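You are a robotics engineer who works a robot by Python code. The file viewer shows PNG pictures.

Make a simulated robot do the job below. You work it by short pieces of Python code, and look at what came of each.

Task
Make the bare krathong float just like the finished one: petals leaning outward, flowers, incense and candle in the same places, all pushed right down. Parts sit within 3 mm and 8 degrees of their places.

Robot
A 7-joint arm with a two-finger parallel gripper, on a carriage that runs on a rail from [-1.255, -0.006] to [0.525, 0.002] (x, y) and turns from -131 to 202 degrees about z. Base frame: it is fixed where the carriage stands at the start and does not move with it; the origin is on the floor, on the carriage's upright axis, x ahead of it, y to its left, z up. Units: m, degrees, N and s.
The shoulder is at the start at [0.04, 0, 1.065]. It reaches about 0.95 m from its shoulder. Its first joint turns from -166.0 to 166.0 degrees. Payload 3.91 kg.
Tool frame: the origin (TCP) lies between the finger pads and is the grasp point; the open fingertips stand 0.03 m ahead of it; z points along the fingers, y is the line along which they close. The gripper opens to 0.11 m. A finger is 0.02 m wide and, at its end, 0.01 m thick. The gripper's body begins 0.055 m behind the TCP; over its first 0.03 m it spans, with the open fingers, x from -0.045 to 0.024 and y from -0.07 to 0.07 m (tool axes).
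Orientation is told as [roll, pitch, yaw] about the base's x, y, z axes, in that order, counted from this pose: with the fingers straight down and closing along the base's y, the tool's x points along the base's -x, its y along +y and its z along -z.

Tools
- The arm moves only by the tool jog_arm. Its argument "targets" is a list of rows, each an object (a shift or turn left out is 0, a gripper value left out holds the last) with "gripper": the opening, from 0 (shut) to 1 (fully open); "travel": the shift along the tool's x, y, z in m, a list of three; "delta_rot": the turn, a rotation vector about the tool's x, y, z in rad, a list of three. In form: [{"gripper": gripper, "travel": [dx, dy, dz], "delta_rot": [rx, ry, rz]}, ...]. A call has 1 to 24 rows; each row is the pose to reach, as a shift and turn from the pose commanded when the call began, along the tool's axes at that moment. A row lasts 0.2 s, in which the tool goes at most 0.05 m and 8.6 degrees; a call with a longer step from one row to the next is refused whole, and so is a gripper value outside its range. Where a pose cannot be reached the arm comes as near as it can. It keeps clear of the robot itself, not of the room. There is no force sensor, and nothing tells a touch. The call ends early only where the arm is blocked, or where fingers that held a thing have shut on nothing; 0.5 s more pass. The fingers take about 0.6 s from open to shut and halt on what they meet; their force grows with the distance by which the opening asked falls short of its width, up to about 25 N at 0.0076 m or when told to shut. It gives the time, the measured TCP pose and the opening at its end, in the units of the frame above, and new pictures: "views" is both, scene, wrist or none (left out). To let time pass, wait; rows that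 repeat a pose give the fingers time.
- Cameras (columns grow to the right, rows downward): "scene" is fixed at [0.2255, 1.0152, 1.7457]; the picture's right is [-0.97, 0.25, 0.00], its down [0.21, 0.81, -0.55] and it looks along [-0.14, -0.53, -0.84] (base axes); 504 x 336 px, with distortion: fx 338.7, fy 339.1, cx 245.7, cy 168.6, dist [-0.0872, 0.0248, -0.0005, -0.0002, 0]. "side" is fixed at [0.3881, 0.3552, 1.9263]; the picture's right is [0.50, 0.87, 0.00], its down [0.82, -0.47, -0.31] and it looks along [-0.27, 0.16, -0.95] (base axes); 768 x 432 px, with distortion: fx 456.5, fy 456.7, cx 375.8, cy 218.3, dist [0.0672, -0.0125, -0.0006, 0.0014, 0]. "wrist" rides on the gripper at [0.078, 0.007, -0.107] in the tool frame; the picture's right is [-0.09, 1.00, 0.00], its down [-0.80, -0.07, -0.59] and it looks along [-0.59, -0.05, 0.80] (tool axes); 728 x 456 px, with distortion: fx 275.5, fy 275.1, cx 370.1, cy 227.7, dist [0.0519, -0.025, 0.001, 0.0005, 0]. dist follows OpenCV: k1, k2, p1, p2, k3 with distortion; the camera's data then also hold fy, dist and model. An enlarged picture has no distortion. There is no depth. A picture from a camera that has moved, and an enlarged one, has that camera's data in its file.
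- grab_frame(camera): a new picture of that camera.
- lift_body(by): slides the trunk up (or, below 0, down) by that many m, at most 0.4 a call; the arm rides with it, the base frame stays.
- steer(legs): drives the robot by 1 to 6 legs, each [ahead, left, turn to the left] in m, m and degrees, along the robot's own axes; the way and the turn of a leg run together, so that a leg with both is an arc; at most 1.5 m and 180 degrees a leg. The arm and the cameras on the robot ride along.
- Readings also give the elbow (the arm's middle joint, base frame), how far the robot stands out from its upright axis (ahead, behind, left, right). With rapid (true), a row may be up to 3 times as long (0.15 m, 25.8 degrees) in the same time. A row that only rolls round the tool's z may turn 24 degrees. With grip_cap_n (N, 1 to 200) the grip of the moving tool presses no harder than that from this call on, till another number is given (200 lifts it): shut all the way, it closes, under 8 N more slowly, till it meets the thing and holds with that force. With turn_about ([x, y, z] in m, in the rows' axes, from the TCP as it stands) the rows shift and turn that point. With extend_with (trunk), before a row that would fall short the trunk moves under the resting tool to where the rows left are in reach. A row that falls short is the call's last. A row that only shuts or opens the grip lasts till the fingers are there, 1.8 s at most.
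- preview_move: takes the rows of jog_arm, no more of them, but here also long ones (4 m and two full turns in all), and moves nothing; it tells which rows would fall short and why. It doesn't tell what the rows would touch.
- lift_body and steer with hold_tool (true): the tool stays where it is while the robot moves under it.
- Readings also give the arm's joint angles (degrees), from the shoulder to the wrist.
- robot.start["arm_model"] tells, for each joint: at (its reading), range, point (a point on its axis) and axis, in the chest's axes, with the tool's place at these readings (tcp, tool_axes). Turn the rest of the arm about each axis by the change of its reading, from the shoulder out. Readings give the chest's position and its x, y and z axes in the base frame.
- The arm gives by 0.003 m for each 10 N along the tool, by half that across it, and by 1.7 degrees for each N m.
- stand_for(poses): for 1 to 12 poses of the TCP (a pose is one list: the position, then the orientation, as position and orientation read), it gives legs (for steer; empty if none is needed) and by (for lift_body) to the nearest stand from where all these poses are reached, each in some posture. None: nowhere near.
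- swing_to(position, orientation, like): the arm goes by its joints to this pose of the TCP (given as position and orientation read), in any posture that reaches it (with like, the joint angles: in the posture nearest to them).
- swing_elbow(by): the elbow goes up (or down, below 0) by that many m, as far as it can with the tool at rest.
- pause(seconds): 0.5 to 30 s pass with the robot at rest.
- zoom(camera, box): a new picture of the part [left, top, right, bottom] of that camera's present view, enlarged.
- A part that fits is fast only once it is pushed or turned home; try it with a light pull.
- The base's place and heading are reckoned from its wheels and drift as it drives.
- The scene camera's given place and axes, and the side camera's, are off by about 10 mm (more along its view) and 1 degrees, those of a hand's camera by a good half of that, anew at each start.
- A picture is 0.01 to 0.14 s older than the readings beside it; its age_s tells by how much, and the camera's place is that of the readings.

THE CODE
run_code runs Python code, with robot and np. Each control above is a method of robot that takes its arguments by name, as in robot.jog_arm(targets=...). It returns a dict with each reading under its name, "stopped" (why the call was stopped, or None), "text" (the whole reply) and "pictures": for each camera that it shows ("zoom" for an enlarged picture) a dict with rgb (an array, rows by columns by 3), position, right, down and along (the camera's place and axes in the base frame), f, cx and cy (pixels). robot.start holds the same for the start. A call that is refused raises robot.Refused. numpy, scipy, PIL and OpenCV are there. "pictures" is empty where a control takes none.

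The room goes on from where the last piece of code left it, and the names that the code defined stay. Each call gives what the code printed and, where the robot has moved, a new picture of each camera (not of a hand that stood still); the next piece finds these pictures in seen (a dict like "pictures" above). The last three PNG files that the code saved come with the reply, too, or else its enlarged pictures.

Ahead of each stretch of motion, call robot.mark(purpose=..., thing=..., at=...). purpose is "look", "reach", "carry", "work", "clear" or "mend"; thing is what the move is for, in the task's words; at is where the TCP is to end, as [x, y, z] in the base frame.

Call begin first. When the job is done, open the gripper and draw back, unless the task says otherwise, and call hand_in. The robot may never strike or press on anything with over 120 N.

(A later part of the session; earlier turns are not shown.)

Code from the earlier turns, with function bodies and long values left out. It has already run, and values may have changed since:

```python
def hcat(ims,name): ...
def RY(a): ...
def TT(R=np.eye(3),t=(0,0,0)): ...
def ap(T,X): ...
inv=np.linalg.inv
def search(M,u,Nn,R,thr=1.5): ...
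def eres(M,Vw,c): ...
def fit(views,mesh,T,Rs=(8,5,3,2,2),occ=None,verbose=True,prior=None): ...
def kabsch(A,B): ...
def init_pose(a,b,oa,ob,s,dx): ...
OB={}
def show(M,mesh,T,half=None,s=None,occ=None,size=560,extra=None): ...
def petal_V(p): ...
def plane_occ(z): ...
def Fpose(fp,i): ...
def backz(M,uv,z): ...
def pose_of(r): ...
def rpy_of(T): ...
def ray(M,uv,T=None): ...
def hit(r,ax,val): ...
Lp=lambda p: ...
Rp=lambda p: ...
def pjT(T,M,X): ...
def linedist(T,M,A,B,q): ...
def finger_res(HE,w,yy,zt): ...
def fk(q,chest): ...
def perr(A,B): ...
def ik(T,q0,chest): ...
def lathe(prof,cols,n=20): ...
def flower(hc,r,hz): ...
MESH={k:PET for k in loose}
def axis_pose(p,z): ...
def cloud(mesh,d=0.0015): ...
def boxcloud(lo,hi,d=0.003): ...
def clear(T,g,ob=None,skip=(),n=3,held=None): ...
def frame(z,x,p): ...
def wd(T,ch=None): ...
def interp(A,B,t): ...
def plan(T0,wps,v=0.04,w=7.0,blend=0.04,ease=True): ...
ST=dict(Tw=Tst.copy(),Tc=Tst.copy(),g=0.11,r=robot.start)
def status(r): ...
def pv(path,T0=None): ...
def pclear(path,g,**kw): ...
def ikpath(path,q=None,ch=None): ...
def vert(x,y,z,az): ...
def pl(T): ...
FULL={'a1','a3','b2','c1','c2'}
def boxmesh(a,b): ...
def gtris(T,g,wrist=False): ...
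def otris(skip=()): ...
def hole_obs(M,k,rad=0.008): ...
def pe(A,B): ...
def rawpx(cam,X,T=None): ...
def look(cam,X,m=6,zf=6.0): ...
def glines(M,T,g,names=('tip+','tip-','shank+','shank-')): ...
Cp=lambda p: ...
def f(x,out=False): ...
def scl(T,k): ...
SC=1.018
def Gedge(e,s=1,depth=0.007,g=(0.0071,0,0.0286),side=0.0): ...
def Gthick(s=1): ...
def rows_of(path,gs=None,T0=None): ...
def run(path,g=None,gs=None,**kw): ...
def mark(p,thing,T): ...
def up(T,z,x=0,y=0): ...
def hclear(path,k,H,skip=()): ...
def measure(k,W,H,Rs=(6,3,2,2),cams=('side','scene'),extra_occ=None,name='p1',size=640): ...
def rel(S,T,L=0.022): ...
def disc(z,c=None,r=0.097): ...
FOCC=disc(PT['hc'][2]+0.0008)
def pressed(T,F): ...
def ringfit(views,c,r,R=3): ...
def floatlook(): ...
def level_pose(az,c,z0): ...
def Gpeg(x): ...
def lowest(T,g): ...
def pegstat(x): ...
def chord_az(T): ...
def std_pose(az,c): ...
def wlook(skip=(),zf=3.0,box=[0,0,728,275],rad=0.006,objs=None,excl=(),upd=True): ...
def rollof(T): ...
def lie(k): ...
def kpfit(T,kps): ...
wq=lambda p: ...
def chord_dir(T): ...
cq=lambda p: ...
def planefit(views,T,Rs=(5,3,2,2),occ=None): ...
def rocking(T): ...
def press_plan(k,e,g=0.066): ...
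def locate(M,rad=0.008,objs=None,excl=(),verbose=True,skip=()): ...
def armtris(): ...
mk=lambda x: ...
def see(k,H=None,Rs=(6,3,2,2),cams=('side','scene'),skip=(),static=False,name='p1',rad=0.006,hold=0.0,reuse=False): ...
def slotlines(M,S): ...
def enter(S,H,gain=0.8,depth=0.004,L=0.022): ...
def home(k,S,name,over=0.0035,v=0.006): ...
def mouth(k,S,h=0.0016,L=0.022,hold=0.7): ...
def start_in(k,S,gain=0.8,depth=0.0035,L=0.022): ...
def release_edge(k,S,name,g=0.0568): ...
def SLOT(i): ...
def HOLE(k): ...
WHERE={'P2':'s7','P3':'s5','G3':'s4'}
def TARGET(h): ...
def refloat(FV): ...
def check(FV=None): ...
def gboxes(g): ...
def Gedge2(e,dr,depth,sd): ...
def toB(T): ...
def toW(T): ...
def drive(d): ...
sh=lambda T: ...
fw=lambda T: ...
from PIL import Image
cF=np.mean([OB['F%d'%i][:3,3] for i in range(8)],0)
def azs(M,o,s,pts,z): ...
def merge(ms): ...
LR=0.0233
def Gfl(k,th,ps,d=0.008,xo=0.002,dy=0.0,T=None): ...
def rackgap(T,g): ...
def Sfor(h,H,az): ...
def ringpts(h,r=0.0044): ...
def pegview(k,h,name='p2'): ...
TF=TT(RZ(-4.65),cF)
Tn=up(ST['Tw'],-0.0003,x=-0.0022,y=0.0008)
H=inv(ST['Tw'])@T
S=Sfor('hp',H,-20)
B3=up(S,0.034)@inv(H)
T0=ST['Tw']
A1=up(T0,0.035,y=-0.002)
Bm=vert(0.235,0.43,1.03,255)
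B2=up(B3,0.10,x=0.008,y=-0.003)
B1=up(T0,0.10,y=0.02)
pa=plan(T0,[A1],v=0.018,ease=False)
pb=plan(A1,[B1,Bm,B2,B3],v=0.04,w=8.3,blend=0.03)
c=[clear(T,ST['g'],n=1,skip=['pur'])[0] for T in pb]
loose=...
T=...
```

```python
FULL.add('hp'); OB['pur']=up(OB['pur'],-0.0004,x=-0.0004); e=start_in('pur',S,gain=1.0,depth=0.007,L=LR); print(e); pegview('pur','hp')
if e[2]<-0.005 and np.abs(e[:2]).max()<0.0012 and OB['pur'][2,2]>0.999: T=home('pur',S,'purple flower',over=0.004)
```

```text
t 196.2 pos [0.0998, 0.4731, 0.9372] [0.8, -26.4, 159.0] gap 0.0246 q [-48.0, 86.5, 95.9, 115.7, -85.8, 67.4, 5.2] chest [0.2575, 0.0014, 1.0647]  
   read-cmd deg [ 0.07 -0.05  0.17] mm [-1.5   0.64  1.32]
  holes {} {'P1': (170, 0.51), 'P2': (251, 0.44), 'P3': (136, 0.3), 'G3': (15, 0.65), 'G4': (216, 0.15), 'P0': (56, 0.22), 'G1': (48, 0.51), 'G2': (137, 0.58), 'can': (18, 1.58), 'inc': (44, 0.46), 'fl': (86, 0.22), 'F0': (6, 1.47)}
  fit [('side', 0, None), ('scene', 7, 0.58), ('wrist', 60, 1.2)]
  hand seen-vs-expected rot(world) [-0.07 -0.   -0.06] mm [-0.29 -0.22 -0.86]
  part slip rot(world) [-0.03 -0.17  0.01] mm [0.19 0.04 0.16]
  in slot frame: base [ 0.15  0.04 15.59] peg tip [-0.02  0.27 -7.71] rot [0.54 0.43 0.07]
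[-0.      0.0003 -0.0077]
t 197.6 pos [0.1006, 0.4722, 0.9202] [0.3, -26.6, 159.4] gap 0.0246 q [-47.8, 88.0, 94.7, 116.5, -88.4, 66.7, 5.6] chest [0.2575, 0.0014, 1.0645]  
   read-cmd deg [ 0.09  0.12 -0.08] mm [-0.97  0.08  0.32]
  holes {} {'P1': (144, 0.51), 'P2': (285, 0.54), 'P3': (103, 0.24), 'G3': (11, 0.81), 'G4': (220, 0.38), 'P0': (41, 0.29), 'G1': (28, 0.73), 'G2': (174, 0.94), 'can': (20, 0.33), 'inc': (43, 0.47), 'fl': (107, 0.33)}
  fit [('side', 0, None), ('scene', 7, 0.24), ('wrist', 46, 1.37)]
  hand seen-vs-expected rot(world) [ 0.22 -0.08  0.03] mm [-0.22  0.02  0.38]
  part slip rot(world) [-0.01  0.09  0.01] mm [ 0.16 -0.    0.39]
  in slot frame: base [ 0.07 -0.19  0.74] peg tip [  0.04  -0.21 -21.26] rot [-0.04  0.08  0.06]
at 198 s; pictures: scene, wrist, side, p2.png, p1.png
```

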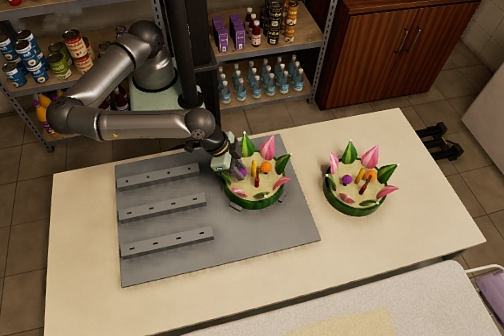

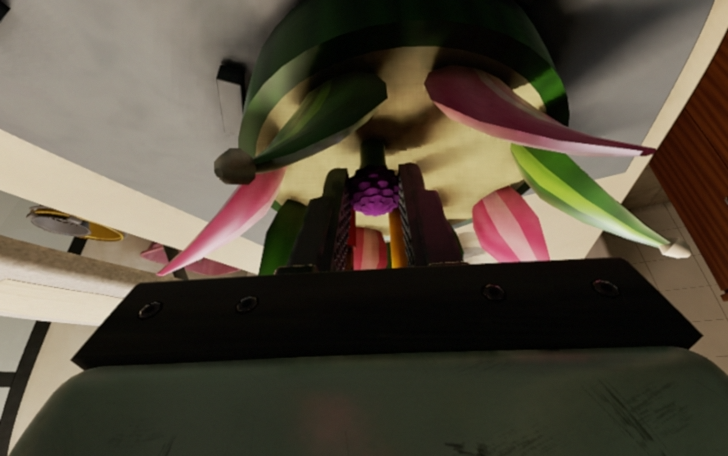

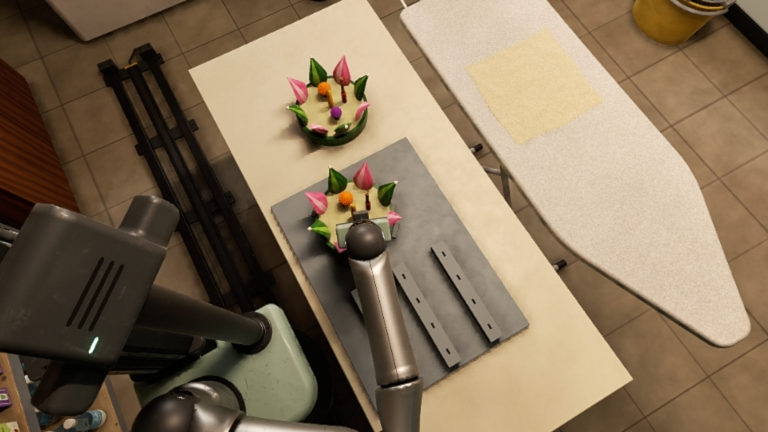

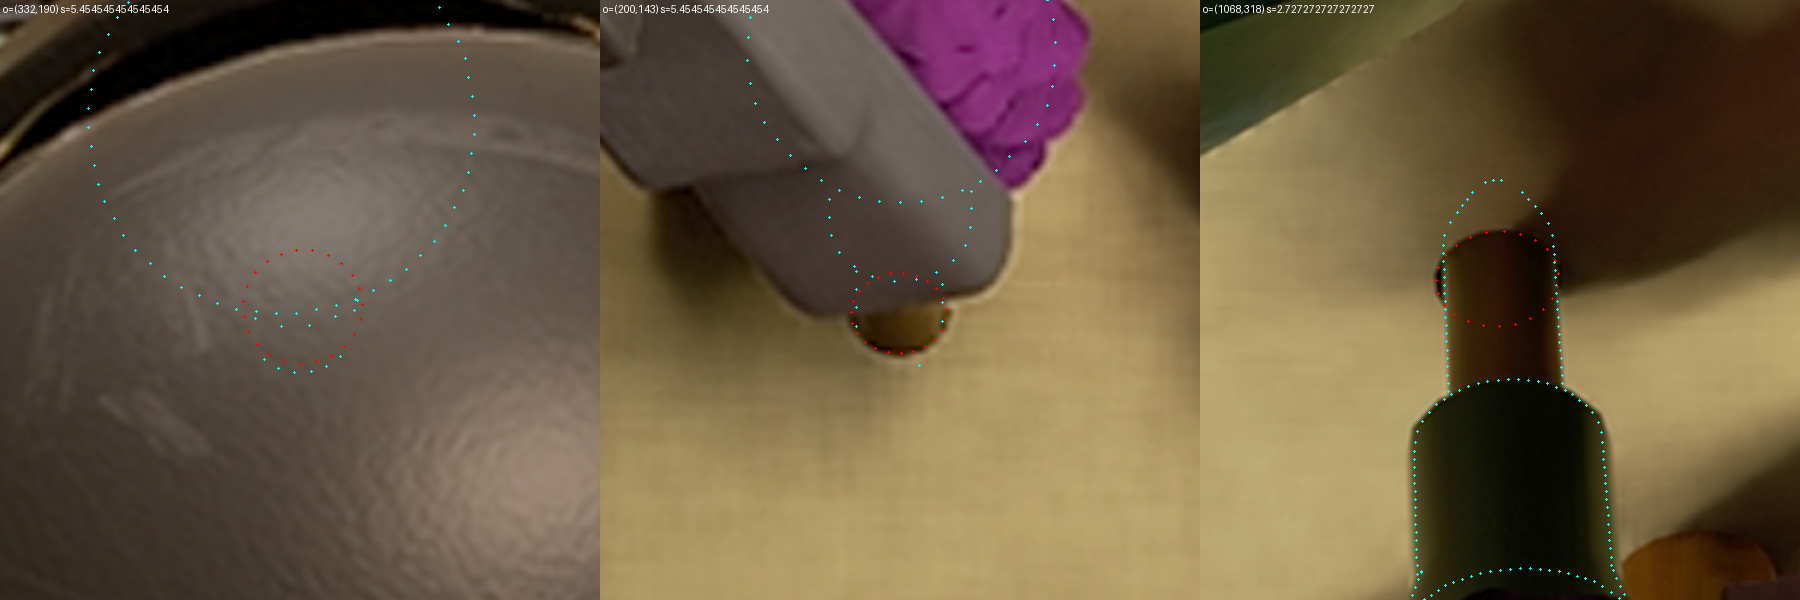

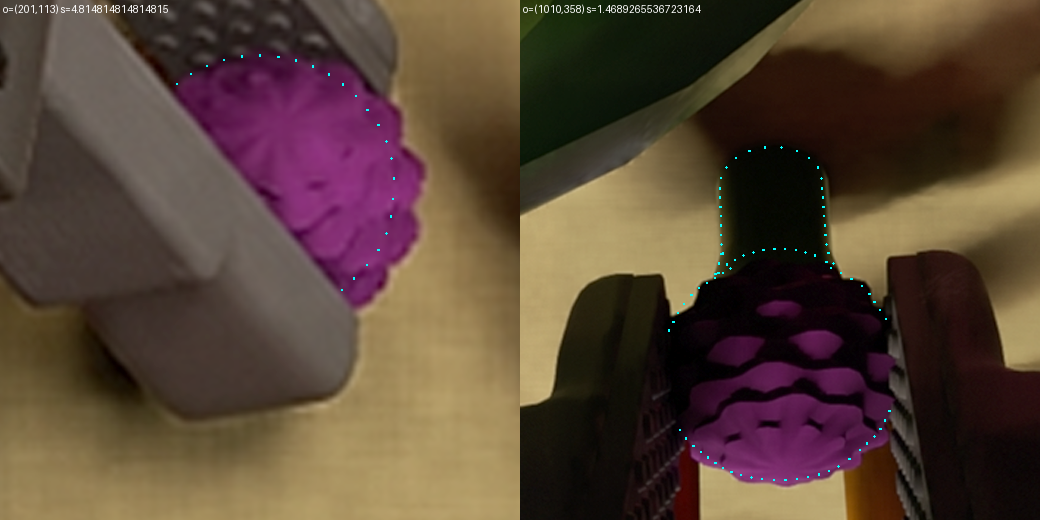

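```python
OB['pur']=S.copy(); Sp=S.copy(); So=OB['ora'].copy(); WHERE.pop('ora'); T0=ST['Tw']; Tb=up(T0@TT(t=[0,0,-0.02]),0.045)
p1=[T0]+plan(T0,[Tb],v=0.022,ease=False); Te=up(Tb,0.09,x=0.14,y=-0.01); p2=plan(Tb,[up(Tb,0.06,x=0.01),Te],v=0.04)
gs=[0.037]*(len(p1)+2)+[0.11*SC*0.999]*(len(p2)-2)
c=[clear(T,g,n=1)[0] for T,g in zip(p1+p2,gs)]; print(c); pv(p1+p2)
if min(x[0] for x in c)>3:
    mark('clear','purple flower',Te); run(p1+p2,gs=gs)
    FV=check()
    Fp=TF@TT(t=[0.0384,0,0])
    A=[look(c,ap(Sp,MESH['pur'].V)) for c in('side','scene')]; B=[look(c,ap(Fp,MESH['pur'].V)) for c in('side','scene')]
    hcat([show(M,MESH['pur'],Sp,size=480,occ=FOCC,half=70,extra=ap(Sp,np.array([[0,0,0.0405]]))) for M in A]+[show(M,MESH['pur'],Fp,size=480,occ=plane_occ(cF[2]-0.0002),half=70,extra=ap(Fp,np.array([[0,0,0.0405]]))) for M in B],'p1')
    a=robot.zoom(camera='side',box=[230,45,480,265])['pictures']['zoom']['rgb']; Image.fromarray(a).resize((a.shape[1]*2,a.shape[0]*2),Image.LANCZOS).save('p2.png')
    a=robot.zoom(camera='scene',box=[205,115,410,230])['pictures']['zoom']['rgb']; Image.fromarray(a).resize((a.shape[1]*3,a.shape[0]*3),Image.LANCZOS).save('p3.png')
```

```text
[(4.8, 'pur', 'tip-'), (9.6, 'pur', 'tip-'), (23.4, 'can', 'tip+'), (33.8, 'can', 'tip+'), (44.3, 'can', 'tip+'), (76.4, 'G2', 'tip-'), (203.1, 'table', 'tip-'), (211.9, 'table', 'tip-'), (219.8, 'table', 'tip-'), (223.3, 'table', 'tip-')]
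every row is in reach
t 200.3 pos [0.2475, 0.4615, 1.0699] [0.5, -26.7, 159.2] gap 0.1101 q [-30.4, 82.7, 114.0, 113.5, -67.6, 82.5, -10.4] chest [0.2575, 0.0013, 1.0643]  
   read-cmd deg [-0.02  0.02  0.09] mm [-0.4   0.48  0.25]
  float: too few holes 0
P2 s7 [111, 152]  in slot frame: base [0.21 0.18 0.03] peg tip [ -0.5    0.19 -21.96] rot [0.07 1.85 2.47]
P3 s5 [168, 163]  in slot frame: base [ 0.39 -0.27  0.05] peg tip [ -0.65  -0.2  -21.93] rot [ 0.18  2.72 -0.78]
G3 s4 [163, 130]  in slot frame: base [-0.19  0.07 -0.66] peg tip [ -0.54   0.06 -22.66] rot [-0.05  0.91  0.17]
P0 s3 [184, 94]  in slot frame: base [ 0.25  0.27 -0.33] peg tip [ -0.63   0.24 -22.31] rot [-0.07  2.28  0.05]
G4 s6 [136, 159]  in slot frame: base [-0.15  0.13 -0.14] peg tip [ -0.56   0.2  -22.13] rot [0.2  1.08 0.06]
P1 s1 [135, 80]  in slot frame: base [ 0.35  0.24 -0.25] peg tip [ -0.54   0.25 -22.23] rot [0.02 2.31 0.11]
G1 s2 [151, 62]  in slot frame: base [ 0.67  0.46 -0.76] peg tip [ -0.28   0.45 -22.74] rot [-0.04  2.47 -0.03]
G2 s0 [106, 122]  in slot frame: base [ 0.64 -0.05 -0.03] peg tip [ -0.43   0.04 -22.  ] rot [0.24 2.79 0.3 ]
inc hi [124, 105]  in slot frame: base [ 0.49 -0.02 -0.01] peg tip [  0.57  -0.02 -22.01] rot [ -0.23  -0.11 123.62]
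can hc [48, 58]  in slot frame: base [ 0.39 -0.21  0.17] peg tip [  0.49  -0.19 -21.83] rot [ 0.06 -0.26  2.91]
at 200 s; pictures: scene, wrist, side, p1.png, p2.png, p3.png
```

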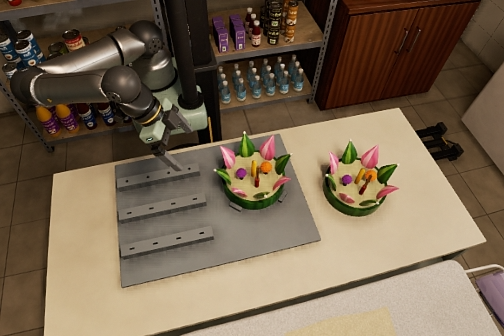

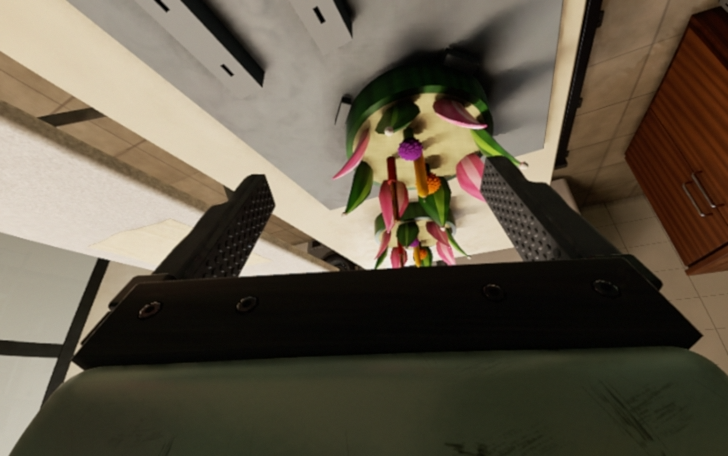

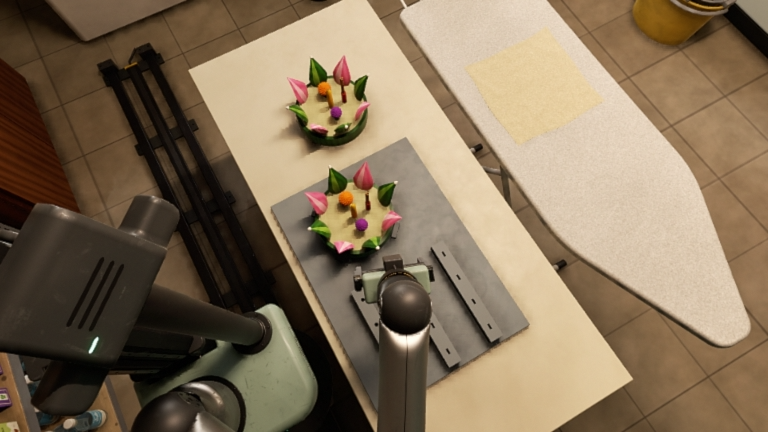

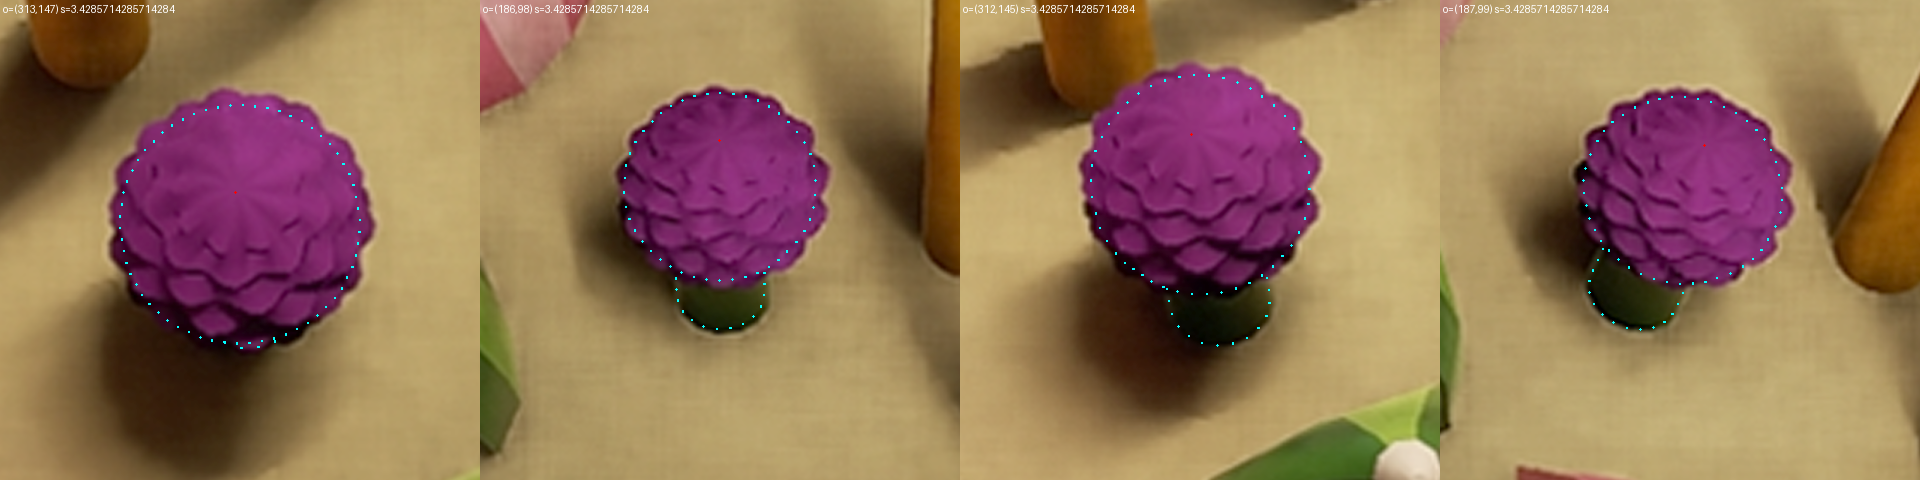

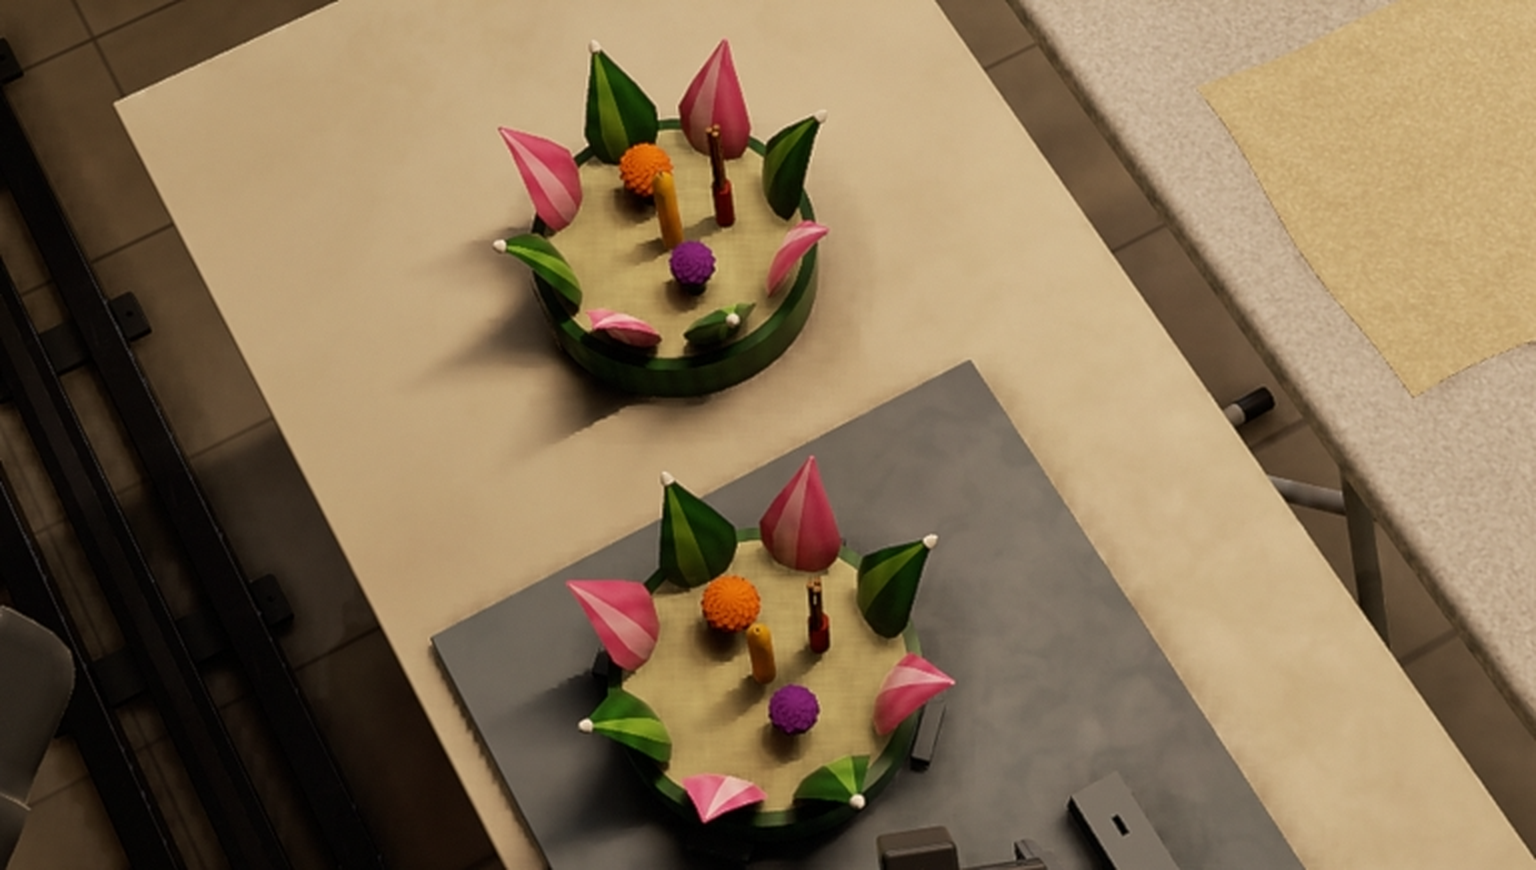

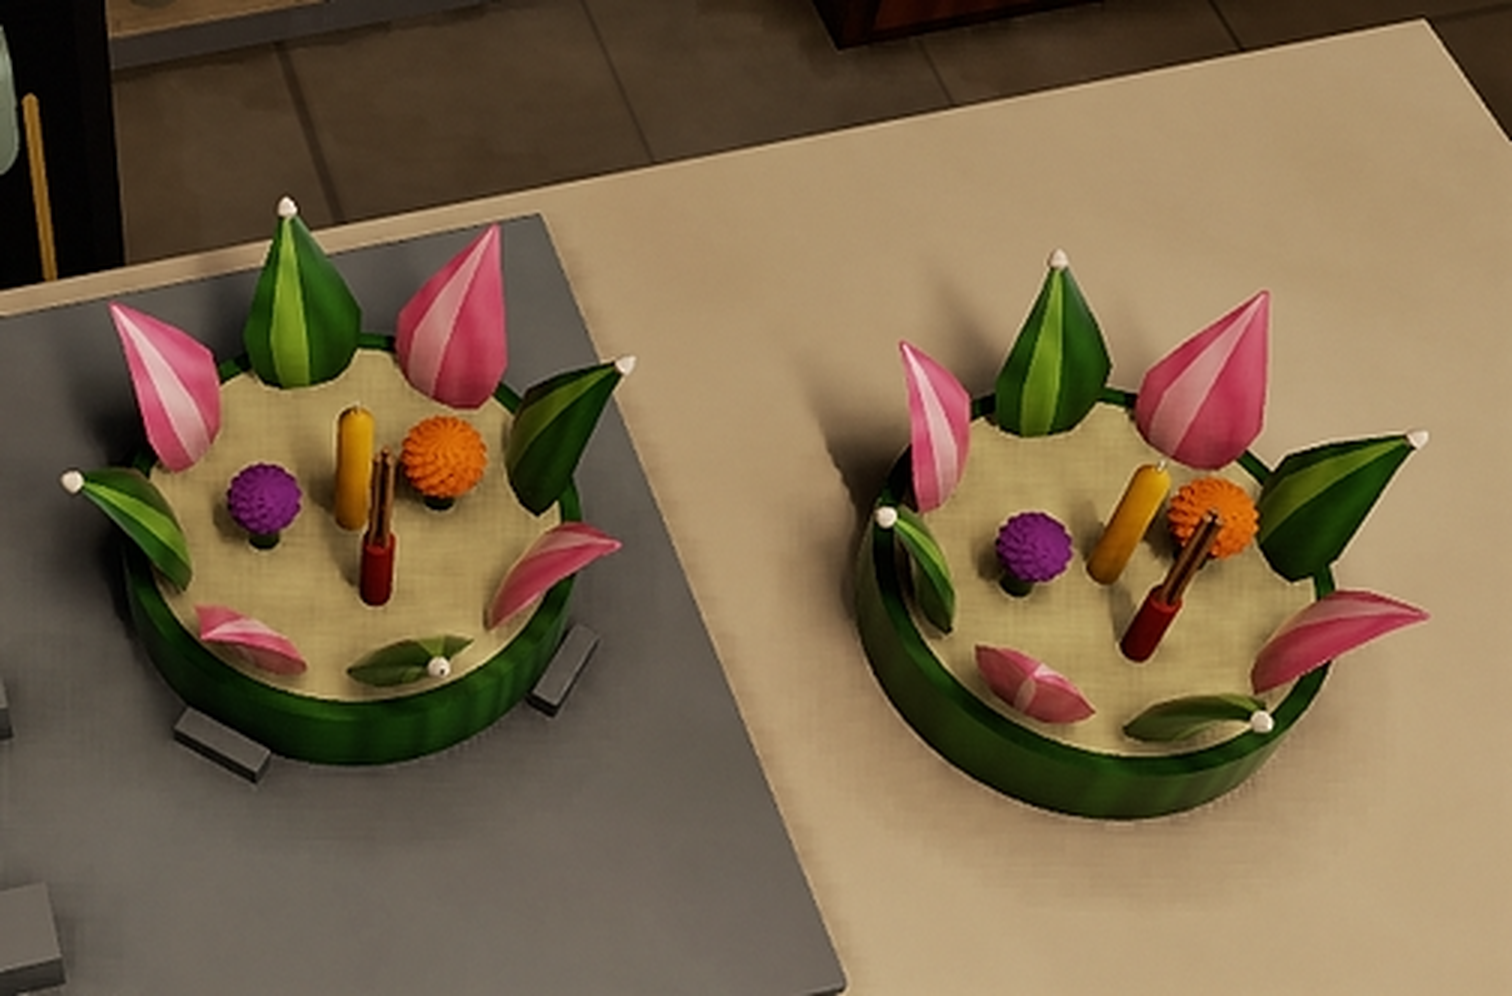

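Request:
hand_in()

```text
Handed in.
```

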